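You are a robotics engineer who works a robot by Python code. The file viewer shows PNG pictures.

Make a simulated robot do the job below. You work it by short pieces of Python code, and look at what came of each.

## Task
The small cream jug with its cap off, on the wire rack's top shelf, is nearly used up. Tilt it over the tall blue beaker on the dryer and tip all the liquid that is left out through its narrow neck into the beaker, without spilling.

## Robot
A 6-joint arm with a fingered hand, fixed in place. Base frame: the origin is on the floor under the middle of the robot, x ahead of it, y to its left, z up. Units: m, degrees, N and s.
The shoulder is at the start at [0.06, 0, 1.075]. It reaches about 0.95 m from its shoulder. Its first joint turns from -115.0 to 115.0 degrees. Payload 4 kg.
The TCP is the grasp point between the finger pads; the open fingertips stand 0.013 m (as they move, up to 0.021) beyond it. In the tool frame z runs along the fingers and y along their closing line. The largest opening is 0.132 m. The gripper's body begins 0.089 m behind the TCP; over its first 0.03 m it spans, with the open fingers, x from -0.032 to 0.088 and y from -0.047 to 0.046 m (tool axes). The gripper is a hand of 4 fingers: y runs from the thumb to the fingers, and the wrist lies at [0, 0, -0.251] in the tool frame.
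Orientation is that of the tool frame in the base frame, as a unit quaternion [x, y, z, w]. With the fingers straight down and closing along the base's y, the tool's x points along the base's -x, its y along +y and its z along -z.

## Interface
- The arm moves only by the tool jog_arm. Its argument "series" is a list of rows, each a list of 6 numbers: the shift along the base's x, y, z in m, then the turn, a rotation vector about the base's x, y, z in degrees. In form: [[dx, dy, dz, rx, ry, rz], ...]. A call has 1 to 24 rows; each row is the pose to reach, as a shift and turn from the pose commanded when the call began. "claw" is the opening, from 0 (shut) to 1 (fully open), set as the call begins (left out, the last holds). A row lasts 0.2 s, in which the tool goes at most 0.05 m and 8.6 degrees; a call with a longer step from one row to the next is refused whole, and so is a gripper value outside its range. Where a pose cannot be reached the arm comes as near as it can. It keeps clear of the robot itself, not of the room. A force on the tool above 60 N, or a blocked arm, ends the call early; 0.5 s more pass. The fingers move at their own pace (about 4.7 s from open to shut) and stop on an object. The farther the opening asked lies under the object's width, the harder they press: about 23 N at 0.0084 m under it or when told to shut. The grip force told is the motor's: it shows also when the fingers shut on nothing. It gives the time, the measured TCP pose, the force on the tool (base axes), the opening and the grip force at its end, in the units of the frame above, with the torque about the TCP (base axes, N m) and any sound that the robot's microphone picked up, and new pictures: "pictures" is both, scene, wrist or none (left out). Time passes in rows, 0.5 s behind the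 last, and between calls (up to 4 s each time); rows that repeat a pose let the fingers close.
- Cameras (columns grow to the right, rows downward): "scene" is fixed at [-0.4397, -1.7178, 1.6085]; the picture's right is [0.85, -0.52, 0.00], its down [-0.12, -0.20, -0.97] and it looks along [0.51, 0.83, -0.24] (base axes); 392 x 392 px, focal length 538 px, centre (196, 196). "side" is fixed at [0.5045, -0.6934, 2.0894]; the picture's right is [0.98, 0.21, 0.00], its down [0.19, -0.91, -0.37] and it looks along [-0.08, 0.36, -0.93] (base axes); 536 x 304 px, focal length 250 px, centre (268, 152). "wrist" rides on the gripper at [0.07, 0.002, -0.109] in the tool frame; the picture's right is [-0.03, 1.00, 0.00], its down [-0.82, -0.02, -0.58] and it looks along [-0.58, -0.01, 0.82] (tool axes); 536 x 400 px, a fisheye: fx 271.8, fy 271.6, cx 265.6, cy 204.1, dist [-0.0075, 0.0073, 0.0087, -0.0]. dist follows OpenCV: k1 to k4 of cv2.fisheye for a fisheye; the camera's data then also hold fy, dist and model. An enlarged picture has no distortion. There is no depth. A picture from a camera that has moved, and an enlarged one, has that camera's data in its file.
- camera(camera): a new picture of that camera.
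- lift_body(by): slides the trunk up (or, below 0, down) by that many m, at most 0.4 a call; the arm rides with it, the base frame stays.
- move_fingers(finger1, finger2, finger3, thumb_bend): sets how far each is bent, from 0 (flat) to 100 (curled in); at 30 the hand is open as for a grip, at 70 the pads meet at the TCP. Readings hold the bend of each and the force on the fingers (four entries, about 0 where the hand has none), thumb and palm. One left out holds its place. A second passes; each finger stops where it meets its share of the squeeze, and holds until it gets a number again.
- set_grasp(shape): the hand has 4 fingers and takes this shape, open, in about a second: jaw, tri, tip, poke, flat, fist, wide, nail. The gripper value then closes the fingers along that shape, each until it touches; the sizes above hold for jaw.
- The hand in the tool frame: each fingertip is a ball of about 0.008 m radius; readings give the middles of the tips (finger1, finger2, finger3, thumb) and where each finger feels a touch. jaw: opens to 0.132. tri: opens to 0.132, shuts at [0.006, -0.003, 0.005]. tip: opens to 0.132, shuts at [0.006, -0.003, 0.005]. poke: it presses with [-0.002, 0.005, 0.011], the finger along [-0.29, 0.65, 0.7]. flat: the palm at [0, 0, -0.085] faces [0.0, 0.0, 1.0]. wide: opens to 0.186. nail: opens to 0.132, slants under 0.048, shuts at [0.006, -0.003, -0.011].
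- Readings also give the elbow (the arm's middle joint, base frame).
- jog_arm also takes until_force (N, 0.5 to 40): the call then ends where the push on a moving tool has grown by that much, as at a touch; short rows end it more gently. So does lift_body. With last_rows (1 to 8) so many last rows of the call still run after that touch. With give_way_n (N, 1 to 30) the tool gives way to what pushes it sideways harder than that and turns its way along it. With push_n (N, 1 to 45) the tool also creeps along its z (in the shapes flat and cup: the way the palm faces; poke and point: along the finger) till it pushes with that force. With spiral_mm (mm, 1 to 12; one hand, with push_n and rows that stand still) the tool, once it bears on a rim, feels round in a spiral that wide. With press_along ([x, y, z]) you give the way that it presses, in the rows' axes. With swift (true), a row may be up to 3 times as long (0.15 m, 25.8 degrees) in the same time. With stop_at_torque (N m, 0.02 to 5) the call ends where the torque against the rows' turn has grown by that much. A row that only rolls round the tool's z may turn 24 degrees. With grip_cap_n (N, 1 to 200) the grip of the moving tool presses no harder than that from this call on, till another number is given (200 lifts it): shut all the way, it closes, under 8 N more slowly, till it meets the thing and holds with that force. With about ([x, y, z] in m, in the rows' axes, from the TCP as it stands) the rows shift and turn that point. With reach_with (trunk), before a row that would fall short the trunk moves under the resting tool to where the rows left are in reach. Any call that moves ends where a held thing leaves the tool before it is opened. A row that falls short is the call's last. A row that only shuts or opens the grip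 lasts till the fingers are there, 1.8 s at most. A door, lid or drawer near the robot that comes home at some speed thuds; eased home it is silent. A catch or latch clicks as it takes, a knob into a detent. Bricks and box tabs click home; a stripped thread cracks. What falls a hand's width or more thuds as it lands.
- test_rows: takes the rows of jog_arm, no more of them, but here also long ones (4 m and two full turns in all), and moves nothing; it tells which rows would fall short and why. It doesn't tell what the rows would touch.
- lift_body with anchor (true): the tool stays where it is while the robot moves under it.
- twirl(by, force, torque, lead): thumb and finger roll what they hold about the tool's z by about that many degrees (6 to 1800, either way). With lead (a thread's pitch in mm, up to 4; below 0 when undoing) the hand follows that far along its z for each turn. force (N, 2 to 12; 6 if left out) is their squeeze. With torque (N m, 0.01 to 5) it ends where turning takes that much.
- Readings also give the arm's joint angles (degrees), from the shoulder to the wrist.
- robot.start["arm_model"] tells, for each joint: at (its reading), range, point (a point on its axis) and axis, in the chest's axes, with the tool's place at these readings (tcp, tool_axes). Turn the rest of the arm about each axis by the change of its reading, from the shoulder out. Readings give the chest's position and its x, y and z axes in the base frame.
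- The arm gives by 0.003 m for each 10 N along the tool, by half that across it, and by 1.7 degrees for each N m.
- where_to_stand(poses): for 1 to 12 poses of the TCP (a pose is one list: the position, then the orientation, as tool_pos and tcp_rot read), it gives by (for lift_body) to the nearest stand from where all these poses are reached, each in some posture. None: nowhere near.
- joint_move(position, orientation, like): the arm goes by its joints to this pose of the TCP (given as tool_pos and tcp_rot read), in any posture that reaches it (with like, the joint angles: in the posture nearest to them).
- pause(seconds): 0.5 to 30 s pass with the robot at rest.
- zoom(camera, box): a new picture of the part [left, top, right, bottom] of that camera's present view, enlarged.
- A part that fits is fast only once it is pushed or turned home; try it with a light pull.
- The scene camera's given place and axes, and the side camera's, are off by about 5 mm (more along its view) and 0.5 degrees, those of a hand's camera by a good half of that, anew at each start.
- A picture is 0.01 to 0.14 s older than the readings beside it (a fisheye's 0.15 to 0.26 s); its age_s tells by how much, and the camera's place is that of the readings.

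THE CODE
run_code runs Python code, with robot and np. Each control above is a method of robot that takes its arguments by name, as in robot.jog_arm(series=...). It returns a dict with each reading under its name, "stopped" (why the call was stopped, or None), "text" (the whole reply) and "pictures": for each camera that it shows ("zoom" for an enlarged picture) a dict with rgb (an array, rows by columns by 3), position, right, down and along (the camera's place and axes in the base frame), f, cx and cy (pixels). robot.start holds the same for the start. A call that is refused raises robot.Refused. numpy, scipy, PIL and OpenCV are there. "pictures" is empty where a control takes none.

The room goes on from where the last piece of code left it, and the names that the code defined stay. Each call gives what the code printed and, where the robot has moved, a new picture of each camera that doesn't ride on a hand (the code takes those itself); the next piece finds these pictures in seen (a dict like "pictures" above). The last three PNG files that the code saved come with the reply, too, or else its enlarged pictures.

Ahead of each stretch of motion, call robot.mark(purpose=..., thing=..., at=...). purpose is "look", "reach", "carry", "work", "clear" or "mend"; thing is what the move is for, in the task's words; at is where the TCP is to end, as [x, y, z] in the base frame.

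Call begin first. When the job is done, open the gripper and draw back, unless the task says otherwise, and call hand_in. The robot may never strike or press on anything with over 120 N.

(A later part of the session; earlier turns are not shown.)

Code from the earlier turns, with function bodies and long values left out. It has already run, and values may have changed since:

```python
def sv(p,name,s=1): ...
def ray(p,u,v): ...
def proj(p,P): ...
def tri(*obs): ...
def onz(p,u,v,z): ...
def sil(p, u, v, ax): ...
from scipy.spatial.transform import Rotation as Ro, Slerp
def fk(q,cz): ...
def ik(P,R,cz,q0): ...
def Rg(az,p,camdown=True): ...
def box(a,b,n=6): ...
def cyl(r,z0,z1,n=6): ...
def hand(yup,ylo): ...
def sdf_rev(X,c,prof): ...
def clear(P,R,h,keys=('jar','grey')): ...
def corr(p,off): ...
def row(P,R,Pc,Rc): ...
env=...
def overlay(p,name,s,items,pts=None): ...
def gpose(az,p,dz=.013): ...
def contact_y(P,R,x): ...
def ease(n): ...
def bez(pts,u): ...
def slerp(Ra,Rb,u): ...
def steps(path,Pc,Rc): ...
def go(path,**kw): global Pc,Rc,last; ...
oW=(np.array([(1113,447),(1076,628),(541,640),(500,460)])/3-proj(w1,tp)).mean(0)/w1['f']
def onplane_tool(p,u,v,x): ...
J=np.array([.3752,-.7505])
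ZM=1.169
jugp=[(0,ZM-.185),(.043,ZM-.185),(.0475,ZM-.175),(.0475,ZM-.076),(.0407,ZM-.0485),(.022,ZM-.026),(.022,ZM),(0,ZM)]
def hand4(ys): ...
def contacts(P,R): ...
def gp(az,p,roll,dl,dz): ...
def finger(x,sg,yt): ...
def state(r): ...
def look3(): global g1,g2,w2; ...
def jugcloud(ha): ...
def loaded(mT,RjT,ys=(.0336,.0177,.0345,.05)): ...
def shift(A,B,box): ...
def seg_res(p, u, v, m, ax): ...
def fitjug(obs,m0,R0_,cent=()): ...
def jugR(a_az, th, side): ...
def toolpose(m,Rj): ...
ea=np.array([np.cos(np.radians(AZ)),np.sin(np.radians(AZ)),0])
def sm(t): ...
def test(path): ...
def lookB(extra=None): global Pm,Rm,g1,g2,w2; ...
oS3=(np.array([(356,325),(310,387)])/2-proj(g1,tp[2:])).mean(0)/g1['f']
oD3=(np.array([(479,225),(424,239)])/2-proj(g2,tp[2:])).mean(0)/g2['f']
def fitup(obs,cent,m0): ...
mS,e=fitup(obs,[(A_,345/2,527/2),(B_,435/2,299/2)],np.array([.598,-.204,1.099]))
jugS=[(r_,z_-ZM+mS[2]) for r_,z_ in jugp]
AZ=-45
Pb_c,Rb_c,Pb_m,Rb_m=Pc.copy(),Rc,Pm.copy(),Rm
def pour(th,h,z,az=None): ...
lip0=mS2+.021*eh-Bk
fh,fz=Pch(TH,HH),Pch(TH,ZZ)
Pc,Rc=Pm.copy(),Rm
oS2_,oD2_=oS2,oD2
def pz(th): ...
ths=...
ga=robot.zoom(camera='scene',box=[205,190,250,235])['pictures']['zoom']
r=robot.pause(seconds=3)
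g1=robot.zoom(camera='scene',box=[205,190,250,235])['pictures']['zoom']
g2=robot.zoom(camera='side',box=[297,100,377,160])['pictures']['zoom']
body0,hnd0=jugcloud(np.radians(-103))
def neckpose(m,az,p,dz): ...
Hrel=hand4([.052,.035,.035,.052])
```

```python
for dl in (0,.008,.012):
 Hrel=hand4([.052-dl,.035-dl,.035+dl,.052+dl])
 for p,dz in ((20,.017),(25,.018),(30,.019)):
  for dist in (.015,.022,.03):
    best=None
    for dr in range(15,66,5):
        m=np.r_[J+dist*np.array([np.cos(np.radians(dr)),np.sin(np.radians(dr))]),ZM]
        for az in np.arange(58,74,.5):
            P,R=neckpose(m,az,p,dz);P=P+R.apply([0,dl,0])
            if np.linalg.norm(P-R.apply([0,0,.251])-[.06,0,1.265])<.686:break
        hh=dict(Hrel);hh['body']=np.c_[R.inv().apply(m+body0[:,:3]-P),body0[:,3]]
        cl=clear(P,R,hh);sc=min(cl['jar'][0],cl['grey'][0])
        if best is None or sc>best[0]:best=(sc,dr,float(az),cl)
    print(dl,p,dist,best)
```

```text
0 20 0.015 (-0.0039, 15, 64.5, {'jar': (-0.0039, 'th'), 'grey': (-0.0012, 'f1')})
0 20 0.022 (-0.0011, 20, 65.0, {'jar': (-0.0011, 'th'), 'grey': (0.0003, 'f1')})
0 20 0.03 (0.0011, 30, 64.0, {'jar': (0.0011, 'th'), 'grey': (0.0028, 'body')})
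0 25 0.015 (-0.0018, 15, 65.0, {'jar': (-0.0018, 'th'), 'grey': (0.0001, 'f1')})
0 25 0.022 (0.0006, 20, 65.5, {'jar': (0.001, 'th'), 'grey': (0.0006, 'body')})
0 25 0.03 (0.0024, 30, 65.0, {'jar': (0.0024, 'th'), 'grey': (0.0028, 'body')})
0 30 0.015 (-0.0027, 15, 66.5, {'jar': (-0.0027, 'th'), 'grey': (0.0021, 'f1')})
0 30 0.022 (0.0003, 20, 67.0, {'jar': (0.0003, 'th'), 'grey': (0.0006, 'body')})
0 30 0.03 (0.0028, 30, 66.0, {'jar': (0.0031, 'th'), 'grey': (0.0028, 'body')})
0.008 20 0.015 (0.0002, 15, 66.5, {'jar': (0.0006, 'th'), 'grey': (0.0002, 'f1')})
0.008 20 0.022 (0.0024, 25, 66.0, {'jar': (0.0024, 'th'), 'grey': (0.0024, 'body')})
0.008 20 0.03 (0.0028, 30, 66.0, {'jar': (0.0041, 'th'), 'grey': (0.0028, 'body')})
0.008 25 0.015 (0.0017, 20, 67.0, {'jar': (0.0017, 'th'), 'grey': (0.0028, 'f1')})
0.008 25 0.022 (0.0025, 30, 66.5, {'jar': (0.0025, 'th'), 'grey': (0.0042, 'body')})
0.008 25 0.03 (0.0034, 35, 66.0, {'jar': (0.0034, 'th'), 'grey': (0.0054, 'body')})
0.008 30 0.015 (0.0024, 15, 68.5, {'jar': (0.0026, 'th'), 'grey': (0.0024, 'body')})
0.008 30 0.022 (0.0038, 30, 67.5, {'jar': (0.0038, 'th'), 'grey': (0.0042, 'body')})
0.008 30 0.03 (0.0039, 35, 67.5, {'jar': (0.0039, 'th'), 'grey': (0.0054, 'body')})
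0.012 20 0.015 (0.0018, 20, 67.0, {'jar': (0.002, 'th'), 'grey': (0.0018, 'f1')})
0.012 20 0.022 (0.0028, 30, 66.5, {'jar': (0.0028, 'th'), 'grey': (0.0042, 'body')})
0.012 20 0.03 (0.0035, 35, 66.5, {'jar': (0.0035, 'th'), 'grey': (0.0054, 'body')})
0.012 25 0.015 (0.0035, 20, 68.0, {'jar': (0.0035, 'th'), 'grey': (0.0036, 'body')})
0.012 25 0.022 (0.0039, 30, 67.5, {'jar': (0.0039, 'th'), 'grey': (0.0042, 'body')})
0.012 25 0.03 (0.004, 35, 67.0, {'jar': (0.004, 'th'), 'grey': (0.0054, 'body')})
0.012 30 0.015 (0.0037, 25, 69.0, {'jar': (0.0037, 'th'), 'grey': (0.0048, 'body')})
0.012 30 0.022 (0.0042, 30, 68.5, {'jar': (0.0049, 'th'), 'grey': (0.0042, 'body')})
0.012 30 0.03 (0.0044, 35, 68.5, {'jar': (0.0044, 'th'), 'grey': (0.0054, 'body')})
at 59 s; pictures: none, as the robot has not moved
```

```python
w=np.r_[2,5,7.5,[8.3]*15,7.4,5.6,3.6,1.9,.9,.3];w=w/w.sum()*158;ths=np.clip(158-np.cumsum(w),0,200)
def pback(th):
    P,R=pour(th,fh(th),fz(th)+.002*min(1,th/10));return P+.002*ea*min(1,th/60)+(lip0@ea)*ea*(1-min(1,th/60)),R
pathD=[pback(th) for th in ths];print(steps(pathD,Pc,Rc),pathD[-1][0]-Pb_m)
robot.mark(purpose='carry',thing='small cream jug',at=[float(x) for x in Pb_m])
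r=go(pathD);print(r['text'])
lookB()
```

```text
(np.float64(0.01784668872290253), np.float64(8.263390044108405)) [0.00000000e+00 2.77555756e-17 0.00000000e+00]
clock: 63.9
tool_pos: [0.6027, -0.2119, 0.9923]
tcp_rot: [0.303, 0.735, -0.23, 0.562]
ft_force: [0.1, 0.6, 0.8]
wrist_torque: [0.04, 0.04, 0.02]
width: 0.083
gripper_force: 22.9
shape: jaw
bend: [44.0, 47.0, 45.0, 45.0]
finger forces: [25.3, 23.4, 22.6, 0.1, 26.4, 0.0]
fingertips: [[0.0175, 0.0508, 0.0046], [-0.0175, 0.0474, 0.0047], [-0.0184, -0.0488, 0.0045], [0.0194, -0.0521, 0.0048]]
touch: [[0.0185, 0.0458, 0.0055], [-0.0178, 0.043, 0.0027], [-0.0186, -0.0442, 0.0043], [0.0193, -0.0479, -0.0066]]
joint angles: [6.2, 70.2, 0.0, 118.2, -142.6, 81.3, 95.3]
elbow: [0.4383, -0.0403, 1.3641]
joints allow a turn about the tool's z of: [70.0, -260.0]
trunk travel left (down, up): [-0.971, 0.019]
chest position: [0.0003, 0.0006, 1.2648]
chest axes: [[1.0, 0.0, 0.0002], [0.0, 1.0, 0.0001], [-0.0002, -0.0001, 1.0]]
at 64 s; pictures: scene, side, a.png, b.png, c.png
```

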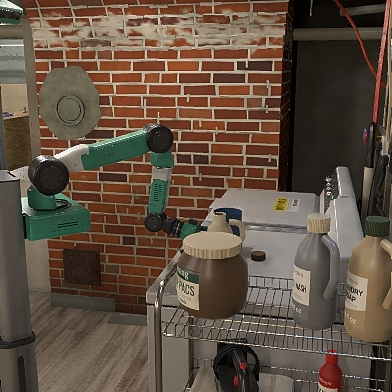

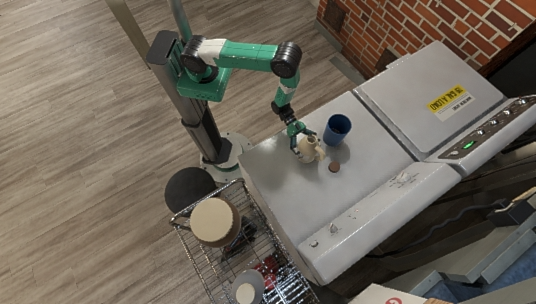

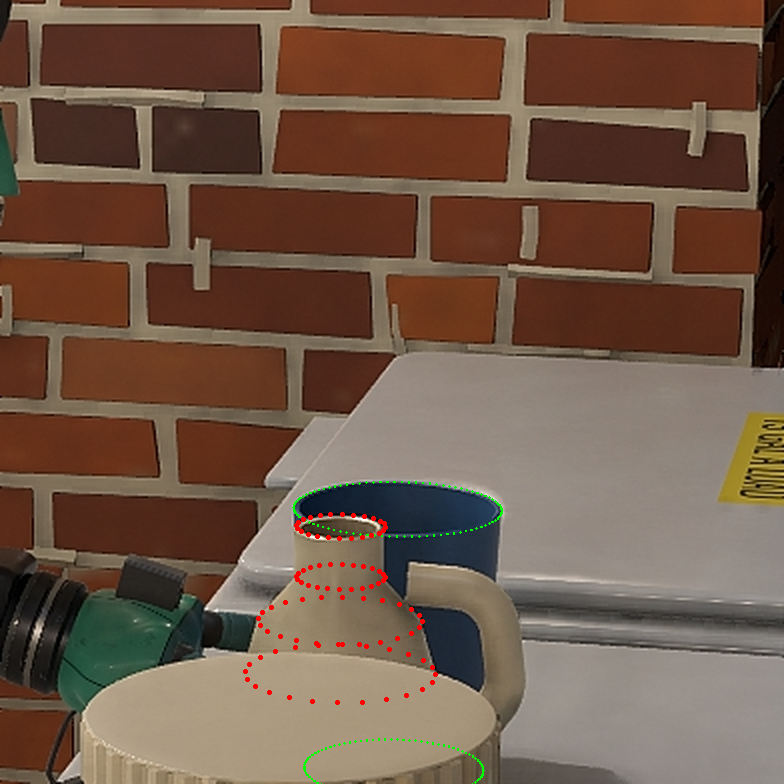

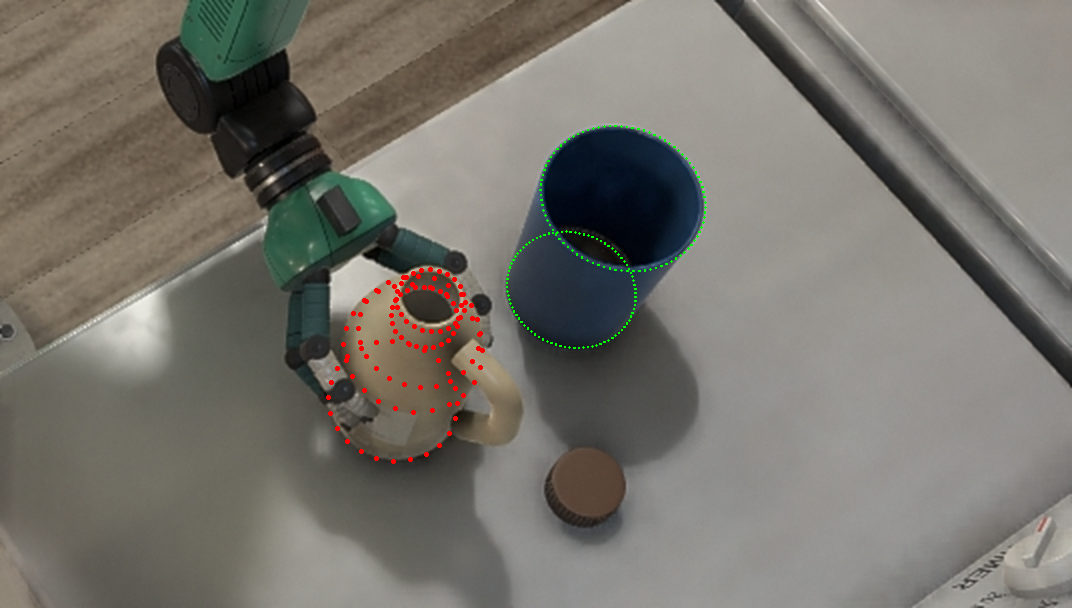

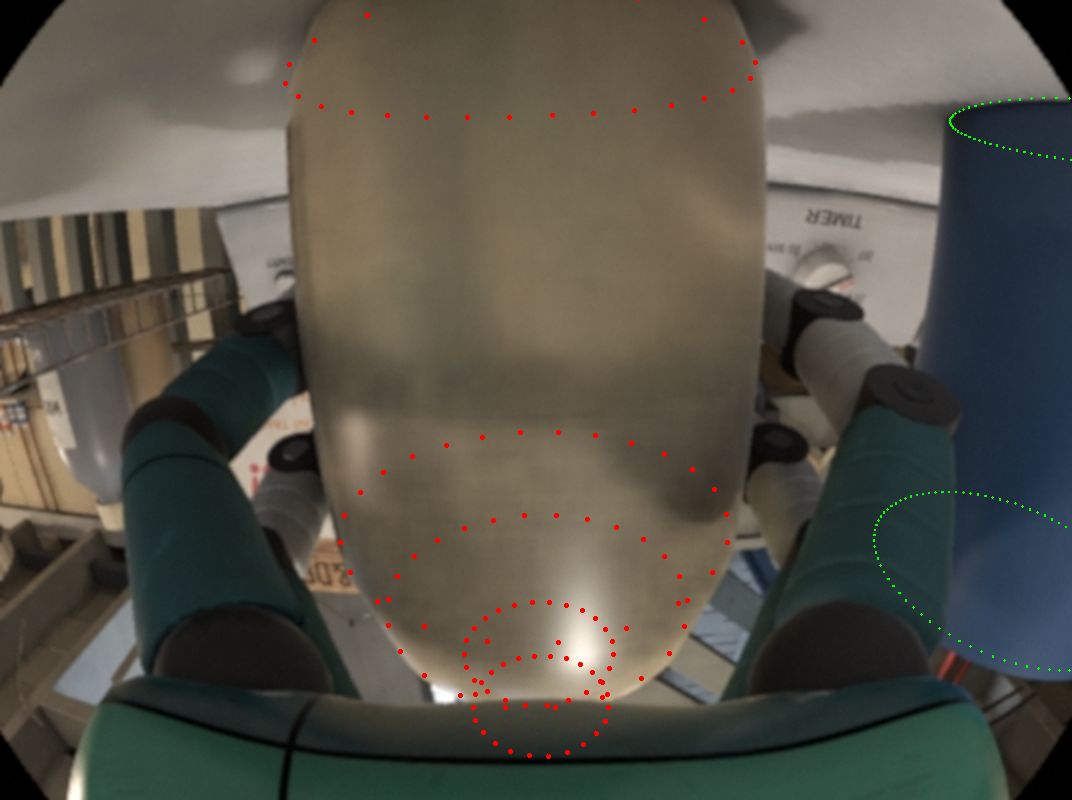

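```python
mS3=mS+np.array([-.0015,-.0005,0])
Pn,Rn=neckpose(mS3,AZ+180,27,.0185)
Pa,Ra=Pc.copy(),Rc
pathE=[(Pa,Ra)]*3+[(Pa+(Pn-Pa)*u,slerp(Ra,Rn,u)) for u in ease(7)]
robot.mark(purpose='reach',thing='small cream jug',at=[float(x) for x in Pn])
r=go(pathE,claw=.88);print(r['text'])
Pm,Rm=state(r);print(Pm-Pn)
env['jugS']=(mS3[:2],jugS);tp=Pm+Rm.apply(r['fingertips'])
g1=robot.zoom(camera='scene',box=[185,185,255,255])['pictures']['zoom']
g2=robot.zoom(camera='side',box=[280,115,350,170])['pictures']['zoom']
w2=robot.camera(camera='wrist')['pictures']['wrist']
overlay(corr(g1,oS3),'a.png',2,[env['jugS']],tp);overlay(corr(g2,oD3),'b.png',2,[env['jugS']],tp);overlay(corr(w2,oW),'c.png',2,[env['jugS']],tp)
```

```text
clock: 67.7
tool_pos: [0.5914, -0.2022, 1.0663]
tcp_rot: [0.323, 0.786, -0.203, 0.486]
ft_force: [0.0, -1.0, 0.6]
wrist_torque: [0.01, -0.01, -0.04]
width: 0.1165
gripper_force: 0.1
shape: jaw
bend: [35.0, 35.0, 35.0, 35.0]
finger forces: [0.0, 0.0, 0.1, 0.1, 0.1, 0.0]
fingertips: [[0.0186, 0.0659, 0.0049], [-0.0179, 0.0663, 0.0051], [-0.0177, -0.0668, 0.0048], [0.0191, -0.0668, 0.0051]]
joint angles: [6.6, 51.4, 0.0, 126.6, -140.8, 61.9, 88.3]
elbow: [0.3859, -0.0375, 1.4808]
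joints allow a turn about the tool's z of: [80.0, -260.0]
trunk travel left (down, up): [-0.971, 0.019]
chest position: [0.0004, 0.0006, 1.2647]
chest axes: [[1.0, 0.0, 0.0001], [0.0, 1.0, 0.0001], [-0.0001, -0.0001, 1.0]]
[-0.00167754 -0.0001455   0.00053325]
at 68 s; pictures: scene, side, a.png, b.png, c.png
```

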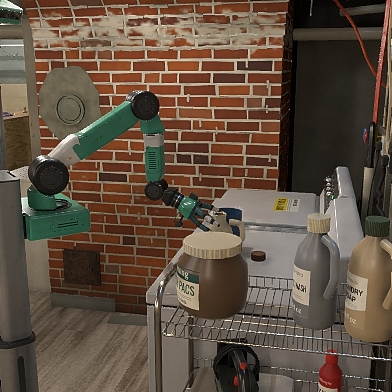

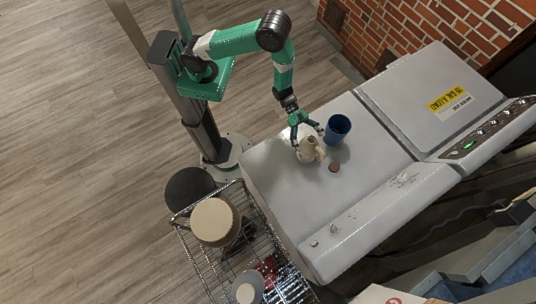

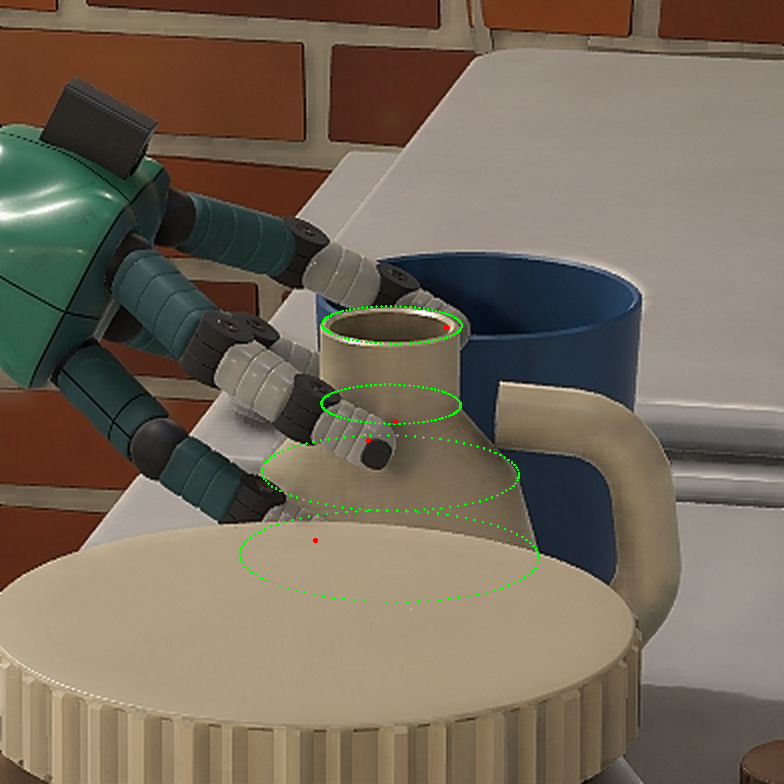

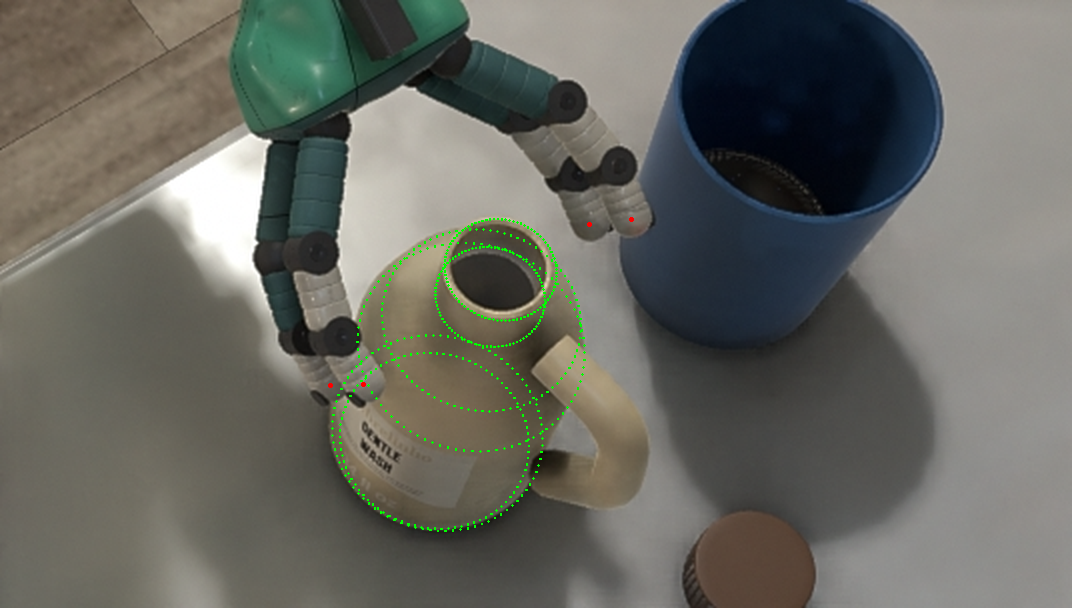

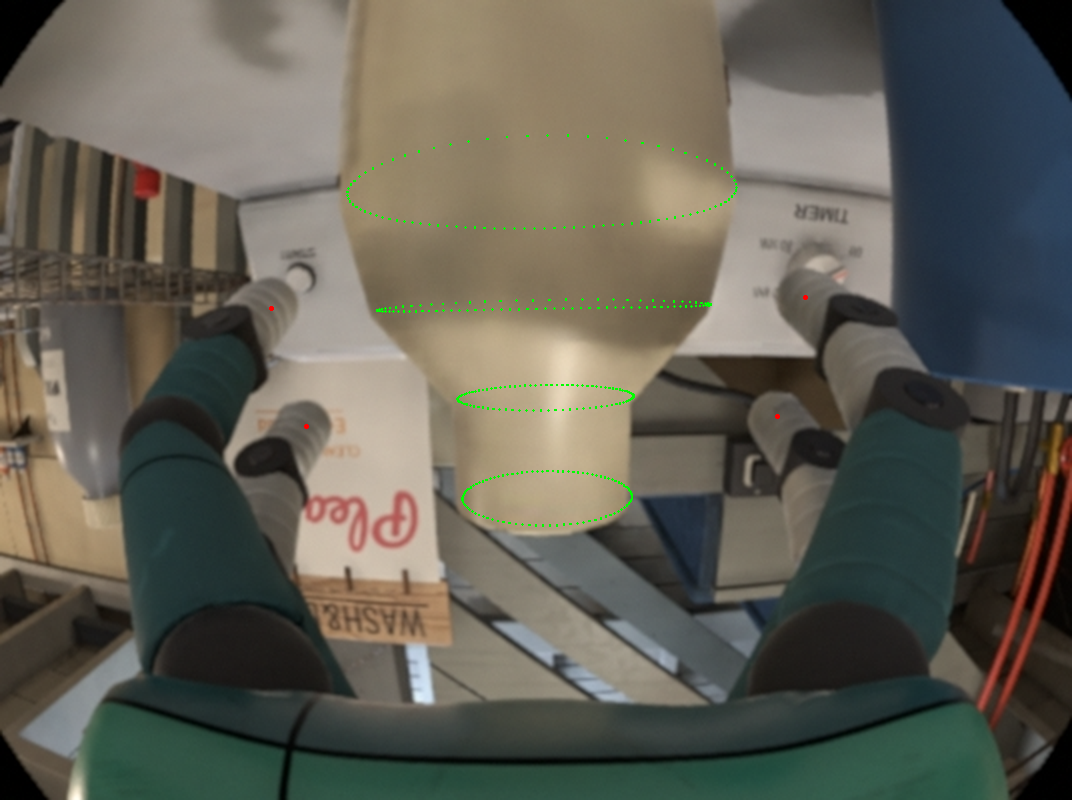

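```python
robot.mark(purpose='reach',thing='small cream jug',at=[float(x) for x in Pn])
r=go([(Pc.copy(),Rc)]*3,claw=.15,grip_cap_n=16);print(r['text'])
Pm,Rm=state(r)
def lookN():
    global g1,g2,w2
    g1=robot.zoom(camera='scene',box=[185,185,255,255])['pictures']['zoom']
    g2=robot.zoom(camera='side',box=[280,115,350,170])['pictures']['zoom']
    w2=robot.camera(camera='wrist')['pictures']['wrist']
    overlay(corr(g1,oS3),'a.png',2,[env['jugS']]);overlay(corr(g2,oD3),'b.png',2,[env['jugS']]);overlay(corr(w2,oW),'c.png',2,[env['jugS']])
lookN()
```

```text
clock: 69.9
tool_pos: [0.5911, -0.2017, 1.0661]
tcp_rot: [0.325, 0.787, -0.202, 0.484]
ft_force: [0.1, -0.6, 1.0]
mean force: [-0.22, 0.28, 0.19]
wrist_torque: [0.18, 0.1, 0.02]
width: 0.0604
gripper_force: 15.9
shape: jaw
bend: [50.0, 61.0, 58.0, 48.0]
finger forces: [14.5, 12.7, 14.0, 0.1, 12.8, 0.0]
fingertips: [[0.0183, 0.0412, 0.0053], [-0.0177, 0.0239, 0.0055], [-0.0183, -0.0267, 0.0053], [0.019, -0.0465, 0.0044]]
touch: [[0.0193, 0.0367, 0.0071], [-0.0185, 0.0191, 0.0032], [-0.0177, -0.0233, 0.0039], [0.019, -0.041, 0.0066]]
joint angles: [6.6, 51.3, 0.0, 126.6, -140.8, 61.5, 88.2]
elbow: [0.3822, -0.0394, 1.4749]
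joints allow a turn about the tool's z of: [80.0, -260.0]
trunk travel left (down, up): [-0.971, 0.019]
chest position: [0.0004, 0.0008, 1.2647]
chest axes: [[1.0, 0.0, 0.0001], [0.0, 1.0, -0.0001], [-0.0001, 0.0001, 1.0]]
at 70 s; pictures: scene, side, a.png, b.png, c.png
```

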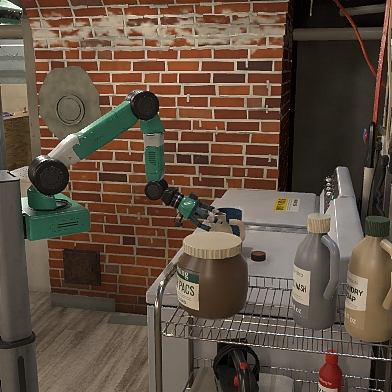

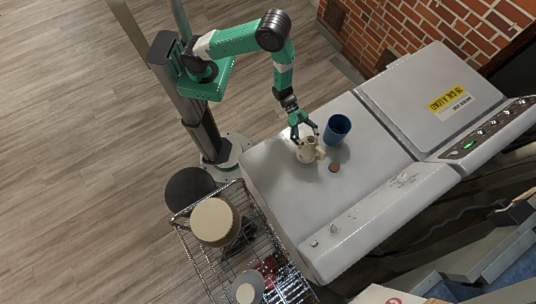

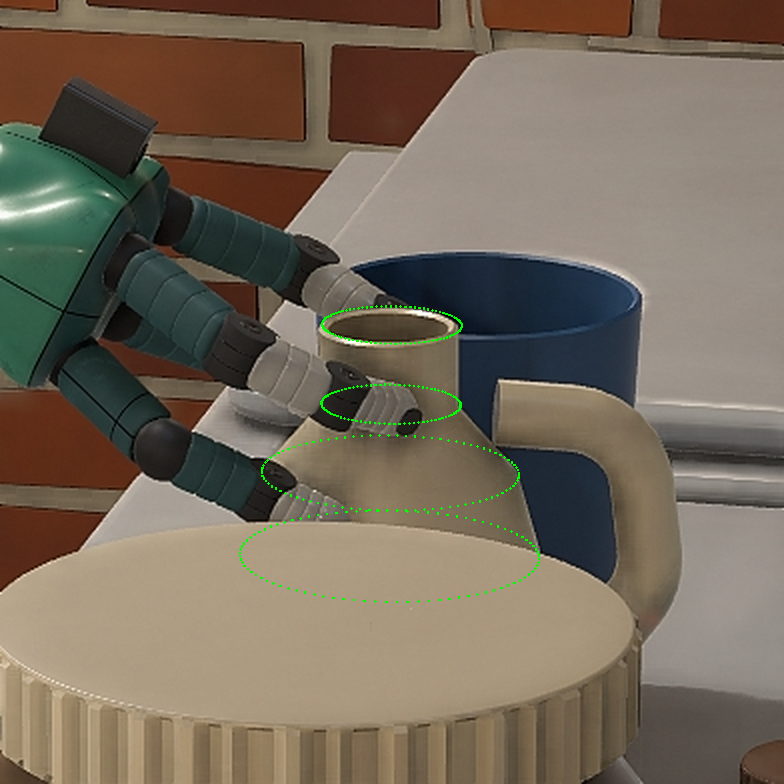

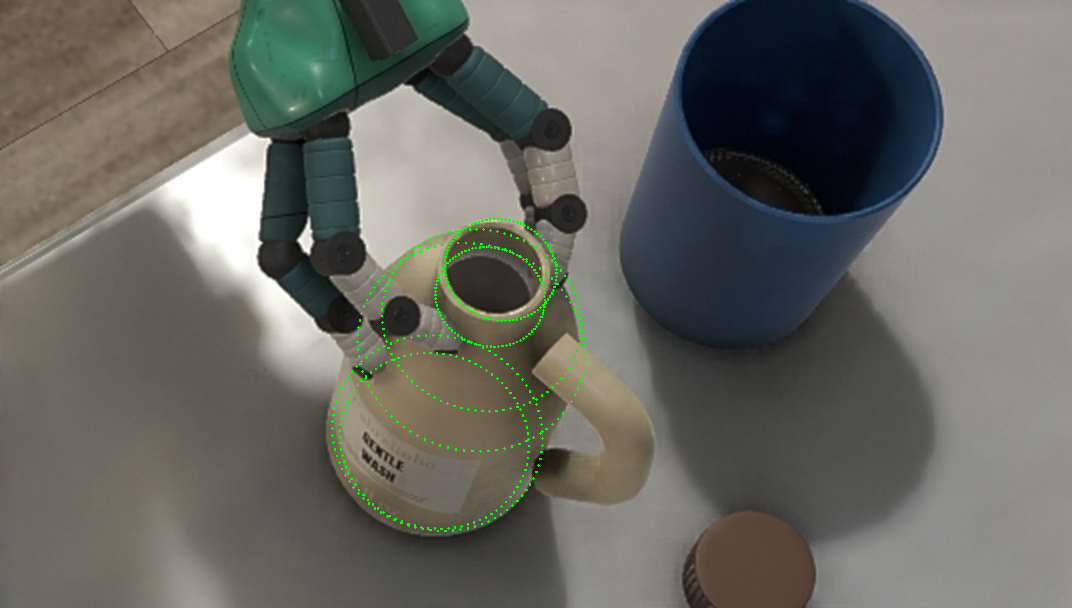

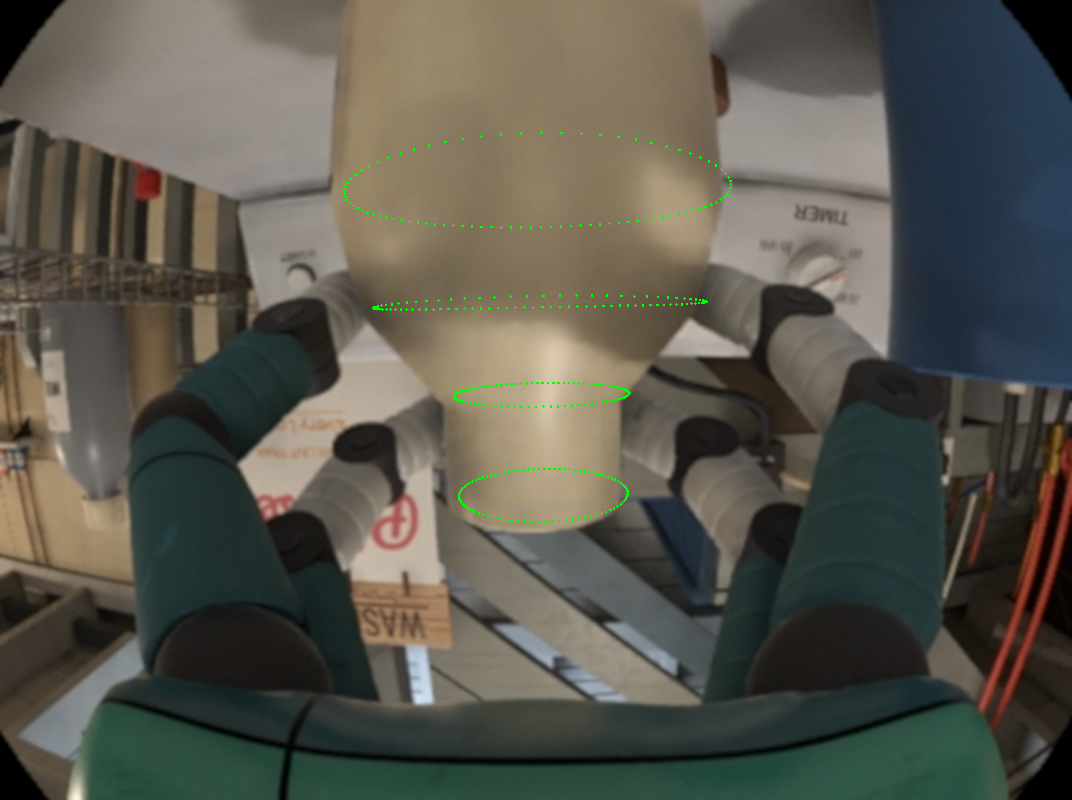

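```python
mS4=mS3+np.array([-.0022,-.001,0])
mT=Rm.inv().apply(mS4-Pm);RjT=Rm.inv()*Ro.from_euler('z',AZ+114,degrees=True)
body,hnd=jugcloud(np.radians(-28-(AZ+114)));HL=loaded(mT,RjT,(.0412,.024,.0267,.0465))
Pc,Rc=Pm.copy(),Rm
mF=np.r_[J+.028*np.array([np.cos(np.radians(34)),np.sin(np.radians(34))]),ZM]
PF,RF=toolpose(mF,jugR(-114,0,1));print('final',PF,np.linalg.norm(PF-RF.apply([0,0,.251])-[.06,0,1.265]),clear(PF,RF,HL))
mP=mF+[.045,.055,.04]
pathF=[toolpose(bez([mS4,mS4+[0,0,.17],mP+[.06,.16,.06],mP],u),jugR(AZ+(-114-AZ)*sm((u-.08)/.88),0,1)) for u in ease(24)]
print(steps(pathF,Pc,Rc))
q=np.array(last['joint angles']);ok=True
for P,R in pathF:
    q,e=ik(P,R,1.265,q);cl=clear(P,R,HL,('jar','grey','beaker'));ok&=e<1e-4 and min(v[0] for v in cl.values())>.012
    print((P+R.apply(mT)-[0,0,.185]).round(3),q.round(0),[v[0] for v in cl.values()])
if ok and steps(pathF,Pc,Rc)[0]<.05:
    robot.mark(purpose='carry',thing='small cream jug',at=[float(x) for x in PF])
    r=go(pathF);print(r['text']);Pm,Rm=state(r);print(Pm-Pc)
def lookS():
    global g1,g2,w2,Pm,Rm
    Pm,Rm=state(last)
    g1=robot.zoom(camera='scene',box=[208,205,338,335])['pictures']['zoom']
    g2=robot.zoom(camera='side',box=[195,215,295,290])['pictures']['zoom']
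    w2=robot.camera(camera='wrist')['pictures']['wrist']
    a_=np.linspace(0,2*np.pi,24,endpoint=False)
    pts=np.concatenate([np.c_[r_*np.cos(a_),r_*np.sin(a_),np.full(24,z_-ZM)] for r_,z_ in jugp[1:-1]])
    pts=Pm+Rm.apply(mT+RjT.apply(pts))
    overlay(corr(g1,oS2_),'a.png',3,[env['jar'],env['grey']],pts);overlay(corr(g2,oD2_),'b.png',3,[env['jar'],env['grey']],pts);overlay(corr(w2,oW),'c.png',2,[],pts)
lookS()
```

```text
final [ 0.40197607 -0.72958146  1.13706509] 0.6809546172939652 {'jar': (0.0027, 'th'), 'grey': (0.005, 'body')}
(np.float64(0.03996583794847039), np.float64(7.3168293479415))
[ 0.595 -0.207  0.916] [   7.   51.    0.  127. -141.   62.   88.] [0.3751, 0.5231, 0.0554]
[ 0.595 -0.207  0.923] [   7.   50.    0.  127. -141.   61.   88.] [0.3751, 0.5227, 0.0557]
[ 0.594 -0.209  0.934] [   7.   48.    0.  128. -140.   60.   87.] [0.3744, 0.5213, 0.0582]
[ 0.593 -0.212  0.948] [   7.   46.    0.  128. -140.   59.   86.] [0.372, 0.5179, 0.065]
[ 0.591 -0.218  0.964] [   8.   43.    0.  129. -140.   57.   84.] [0.3671, 0.5115, 0.0766]
[ 0.589 -0.228  0.981] [   9.   41.    0.  128. -139.   55.   82.] [0.3595, 0.5011, 0.0881]
[ 0.584 -0.243  0.997] [  10.   39.    0.  128. -136.   53.   79.] [0.3463, 0.4861, 0.1021]
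[ 0.578 -0.262  1.013] [  12.   37.    0.  126. -131.   51.   75.] [0.3275, 0.466, 0.1206]
[ 0.571 -0.286  1.027] [  13.   36.    0.  124. -125.   50.   71.] [0.3042, 0.4407, 0.1444]
[ 0.562 -0.315  1.039] [  15.   35.    0.  120. -118.   49.   65.] [0.2766, 0.4037, 0.1732]
[ 0.553 -0.348  1.048] [  17.   36.    0.  116. -110.   49.   59.] [0.2457, 0.3612, 0.2033]
[ 0.542 -0.383  1.055] [  20.   37.    0.  110. -102.   50.   53.] [0.2127, 0.3159, 0.2174]
[ 0.53  -0.421  1.059] [ 23.  40.   0. 103. -95.  52.  47.] [0.1788, 0.2696, 0.2329]
[ 0.518 -0.459  1.06 ] [ 26.  43.   0.  96. -89.  54.  42.] [0.1459, 0.224, 0.2538]
[ 0.506 -0.497  1.059] [ 29.  46.   0.  88. -83.  57.  37.] [0.1151, 0.1806, 0.2667]
[ 0.494 -0.533  1.056] [ 32.  50.   0.  80. -79.  59.  32.] [0.0879, 0.1408, 0.2757]
[ 0.483 -0.566  1.052] [ 35.  54.   0.  71. -76.  61.  28.] [0.0655, 0.1052, 0.2895]
[ 0.473 -0.595  1.047] [ 37.  58.   0.  64. -74.  63.  24.] [0.0489, 0.0744, 0.3046]
[ 0.465 -0.621  1.042] [ 40.  61.   0.  57. -72.  64.  20.] [0.0375, 0.0489, 0.3196]
[ 0.457 -0.642  1.036] [ 41.  64.   0.  52. -71.  64.  17.] [0.0307, 0.0287, 0.3332]
[ 0.451 -0.658  1.031] [ 43.  66.   0.  48. -71.  64.  15.] [0.0268, 0.0138, 0.3444]
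[ 0.447 -0.67   1.027] [ 44.  68.   0.  45. -70.  63.  13.] [0.0255, 0.0039, 0.3526]
[ 0.444 -0.677  1.025] [ 44.  69.   0.  43. -70.  63.  12.] [0.0248, -0.0012, 0.3576]
[ 0.443 -0.68   1.024] [ 44.  69.   0.  42. -70.  63.  12.] [0.0246, -0.0029, 0.3593]
at 70 s; pictures: a.png, b.png, c.png
```

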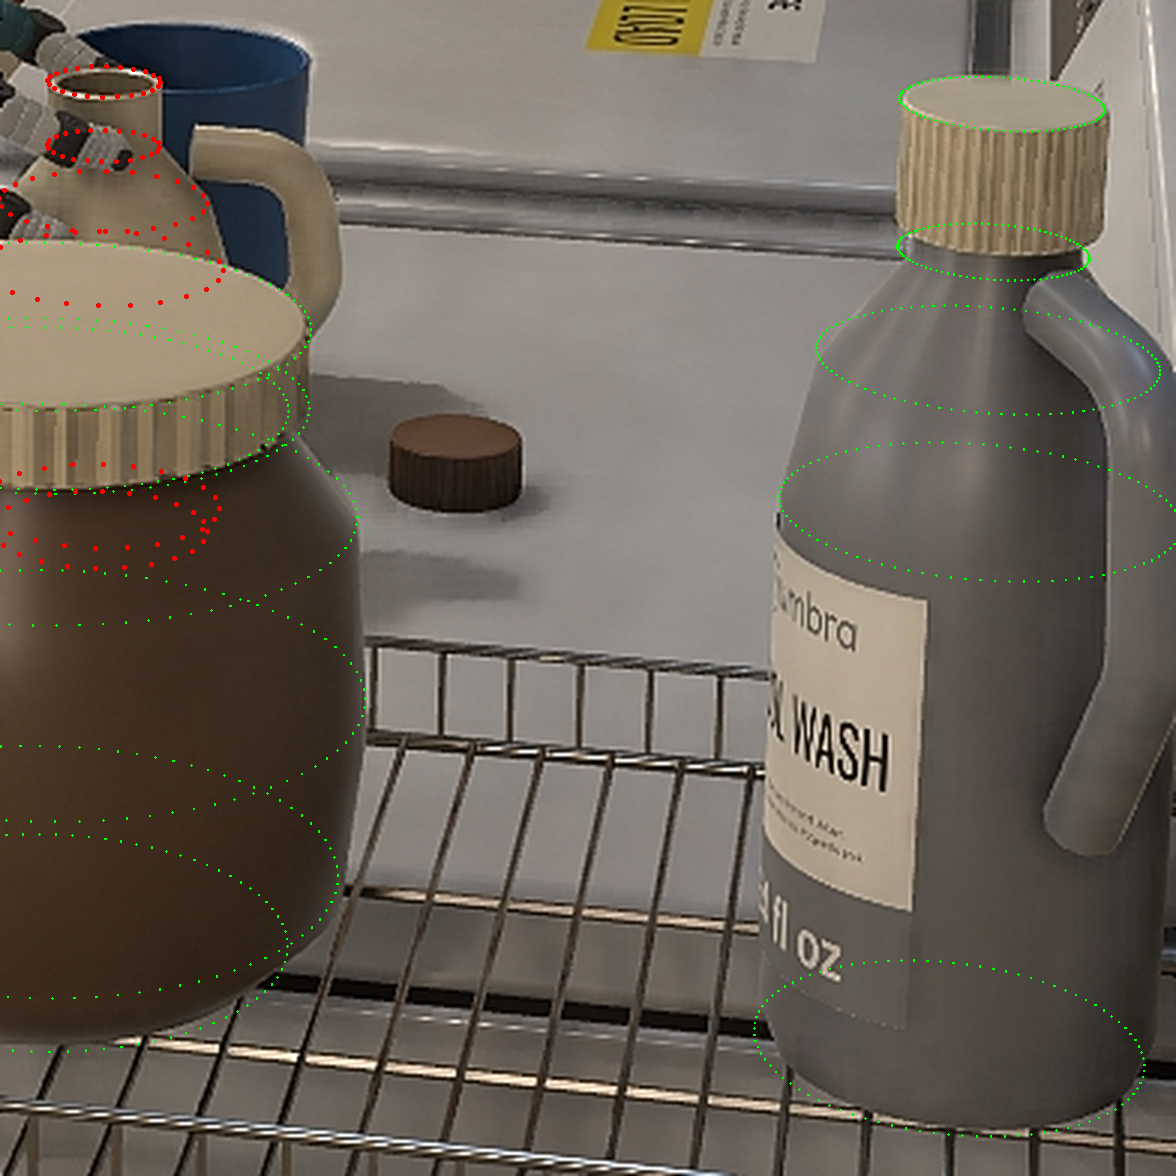

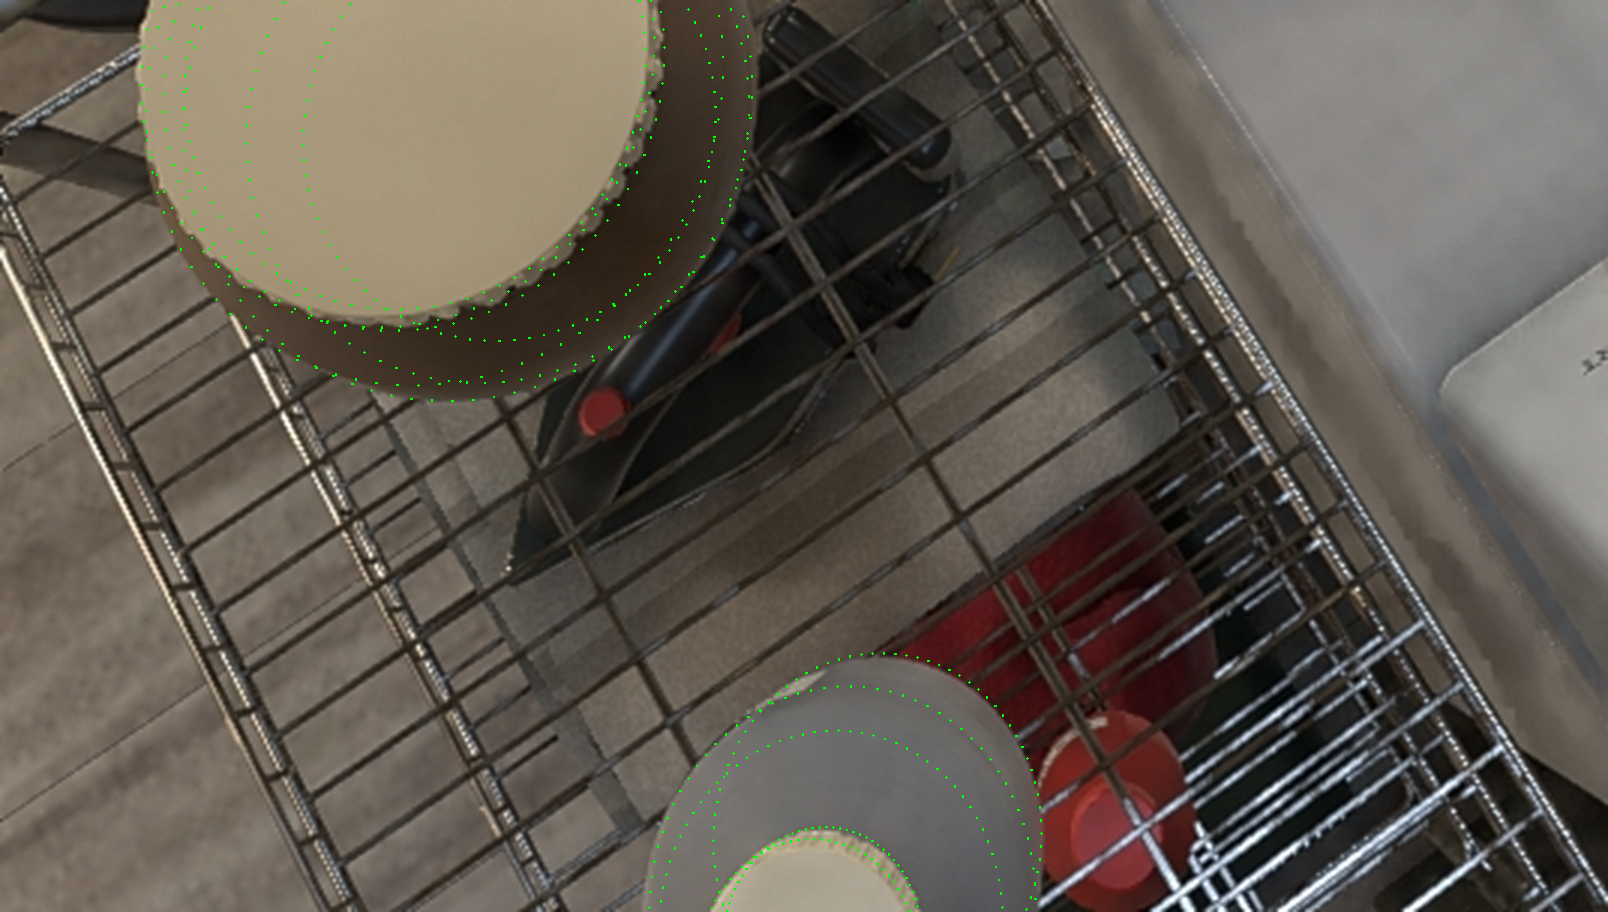

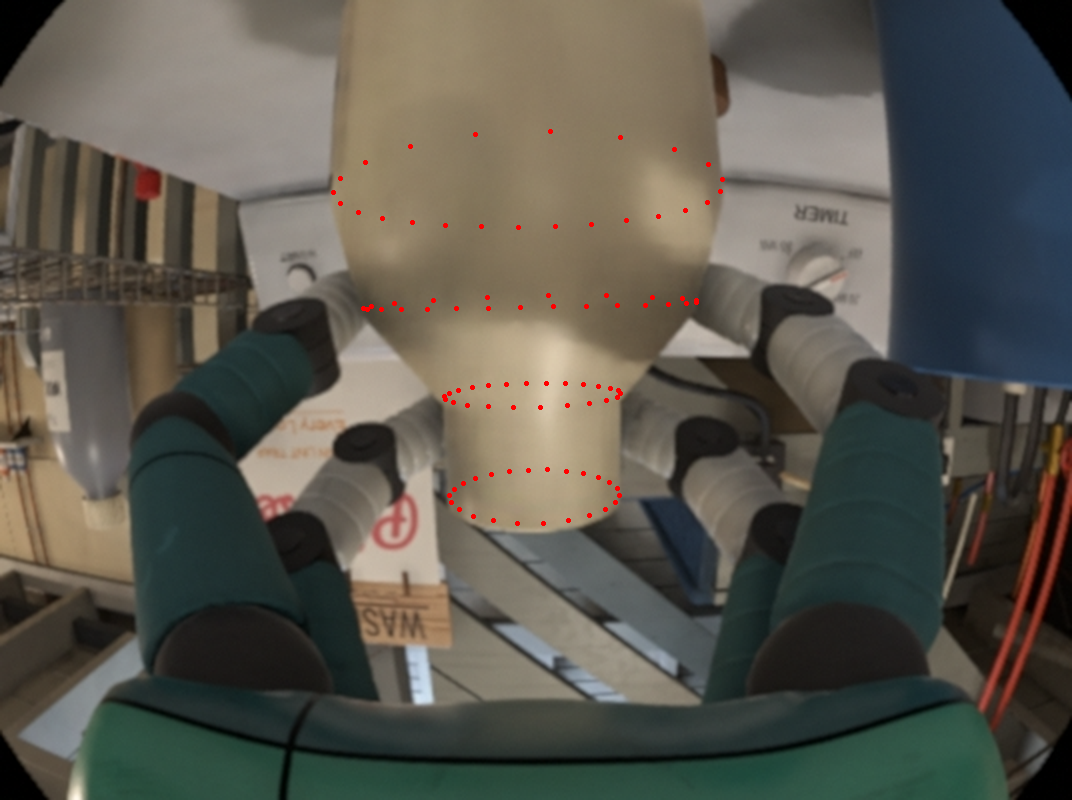

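```python
def ev(m,yaw):
    P,R=toolpose(m,jugR(yaw,0,1));return round(float(np.linalg.norm(P-R.apply([0,0,.251])-[.06,0,1.265])),4),clear(P,R,HL)
mF=np.r_[J+.027*np.array([np.cos(np.radians(35)),np.sin(np.radians(35))]),ZM]
print(ev(mF,-115.5))
for dxyz,yaw in [((.03,.06,.05),-117),((.03,.06,.05),-119),((.025,.05,.05),-118),((.035,.07,.05),-119)]:
    print(dxyz,yaw)
    for u in (1,.8,.6,.4,.2,.1):
        print('   ',u,ev(bez([mF,mF+[.012,.012,.02],mF+dxyz],u),-115.5+(yaw+115.5)*u))
```

```text
(0.6858, {'jar': (0.0032, 'th'), 'grey': (0.0055, 'body')})
(0.03, 0.06, 0.05) -117
    1 (0.6682, {'jar': (0.0081, 'body'), 'grey': (0.0148, 'handle')})
    0.8 (0.6743, {'jar': (0.0082, 'body'), 'grey': (0.0073, 'handle')})
    0.6 (0.6794, {'jar': (0.0098, 'body'), 'grey': (0.0059, 'handle')})
    0.4 (0.6831, {'jar': (0.0103, 'th'), 'grey': (0.0081, 'handle')})
    0.2 (0.6853, {'jar': (0.0063, 'th'), 'grey': (0.0075, 'body')})
    0.1 (0.6858, {'jar': (0.0046, 'th'), 'grey': (0.0062, 'body')})
(0.03, 0.06, 0.05) -119
    1 (0.6759, {'jar': (0.0081, 'body'), 'grey': (0.0172, 'handle')})
    0.8 (0.6804, {'jar': (0.0081, 'body'), 'grey': (0.0095, 'handle')})
    0.6 (0.6839, {'jar': (0.0098, 'body'), 'grey': (0.0076, 'handle')})
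    0.4 (0.6861, {'jar': (0.0114, 'th'), 'grey': (0.0093, 'handle')})
    0.2 (0.6868, {'jar': (0.0068, 'th'), 'grey': (0.0075, 'body')})
    0.1 (0.6865, {'jar': (0.0049, 'th'), 'grey': (0.0062, 'body')})
(0.025, 0.05, 0.05) -118
    1 (0.6756, {'jar': (0.0068, 'body'), 'grey': (0.0127, 'handle')})
    0.8 (0.6798, {'jar': (0.0084, 'body'), 'grey': (0.0079, 'handle')})
    0.6 (0.6831, {'jar': (0.0103, 'body'), 'grey': (0.0073, 'handle')})
    0.4 (0.6852, {'jar': (0.0103, 'th'), 'grey': (0.0092, 'handle')})
    0.2 (0.6862, {'jar': (0.0064, 'th'), 'grey': (0.0073, 'body')})
    0.1 (0.6862, {'jar': (0.0047, 'th'), 'grey': (0.0061, 'body')})
(0.035, 0.07, 0.05) -119
    1 (0.6725, {'jar': (0.0099, 'body'), 'grey': (0.0216, 'handle')})
    0.8 (0.6781, {'jar': (0.0083, 'body'), 'grey': (0.0107, 'handle')})
    0.6 (0.6825, {'jar': (0.0096, 'body'), 'grey': (0.0073, 'handle')})
    0.4 (0.6854, {'jar': (0.0116, 'body'), 'grey': (0.0088, 'handle')})
    0.2 (0.6866, {'jar': (0.0069, 'th'), 'grey': (0.0077, 'body')})
    0.1 (0.6865, {'jar': (0.0049, 'th'), 'grey': (0.0062, 'body')})
at 70 s; pictures: none, as the robot has not moved
```

```python
mP=mF+[.052,.09,.055];print(ev(mP,-119))
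pathF=[toolpose(bez([mS4,mS4+[0,0,.17],mP+[.05,.15,.04],mP],u),jugR(AZ+(-119-AZ)*sm((u-.05)/.95),0,1)) for u in ease(23)]
print(steps(pathF,Pc,Rc))
mn=min(min(v[0] for v in clear(P,R,HL,('jar','grey','beaker')).values()) for P,R in pathF);print(mn)
if mn>.015 and steps(pathF,Pc,Rc)[0]<.05:
    robot.mark(purpose='carry',thing='small cream jug',at=[float(x) for x in toolpose(mF,jugR(-115.5,0,1))[0]])
    r=go(pathF);print(r['text']);Pm,Rm=state(r);print(Pm-Pc)
lookS()
```

```text
(0.6717, {'jar': (0.0229, 'body'), 'grey': (0.0317, 'handle')})
(np.float64(0.0387015640407855), np.float64(7.58229245803761))
0.0229
clock: 75.0
tool_pos: [0.455, -0.6401, 1.1923]
tcp_rot: [0.733, 0.432, -0.453, 0.267]
ft_force: [0.1, 0.0, -1.2]
wrist_torque: [0.03, 0.0, 0.0]
width: 0.0603
gripper_force: 16.3
shape: jaw
bend: [50.0, 61.0, 58.0, 48.0]
finger forces: [13.5, 12.2, 14.0, 0.0, 12.0, 0.0]
fingertips: [[0.0183, 0.0412, 0.0053], [-0.0177, 0.0239, 0.0055], [-0.0183, -0.0267, 0.0053], [0.019, -0.0465, 0.0044]]
touch: [[0.0195, 0.0361, 0.0065], [-0.0176, 0.0191, 0.0034], [-0.0182, -0.0217, 0.0029], [0.019, -0.0408, 0.007]]
joint angles: [41.4, 68.4, 0.0, 41.6, -68.0, 70.5, 13.3]
elbow: [0.3416, -0.2504, 1.3733]
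joints allow a turn about the tool's z of: [160.0, -180.0]
trunk travel left (down, up): [-0.971, 0.019]
chest position: [0.0007, 0.0005, 1.2647]
chest axes: [[1.0, 0.0, -0.0002], [0.0, 1.0, 0.0002], [0.0002, -0.0002, 1.0]]
[ 1.67489429e-03 -1.71480538e-05  2.34912238e-04]
at 75 s; pictures: scene, side, a.png, b.png, c.png
```

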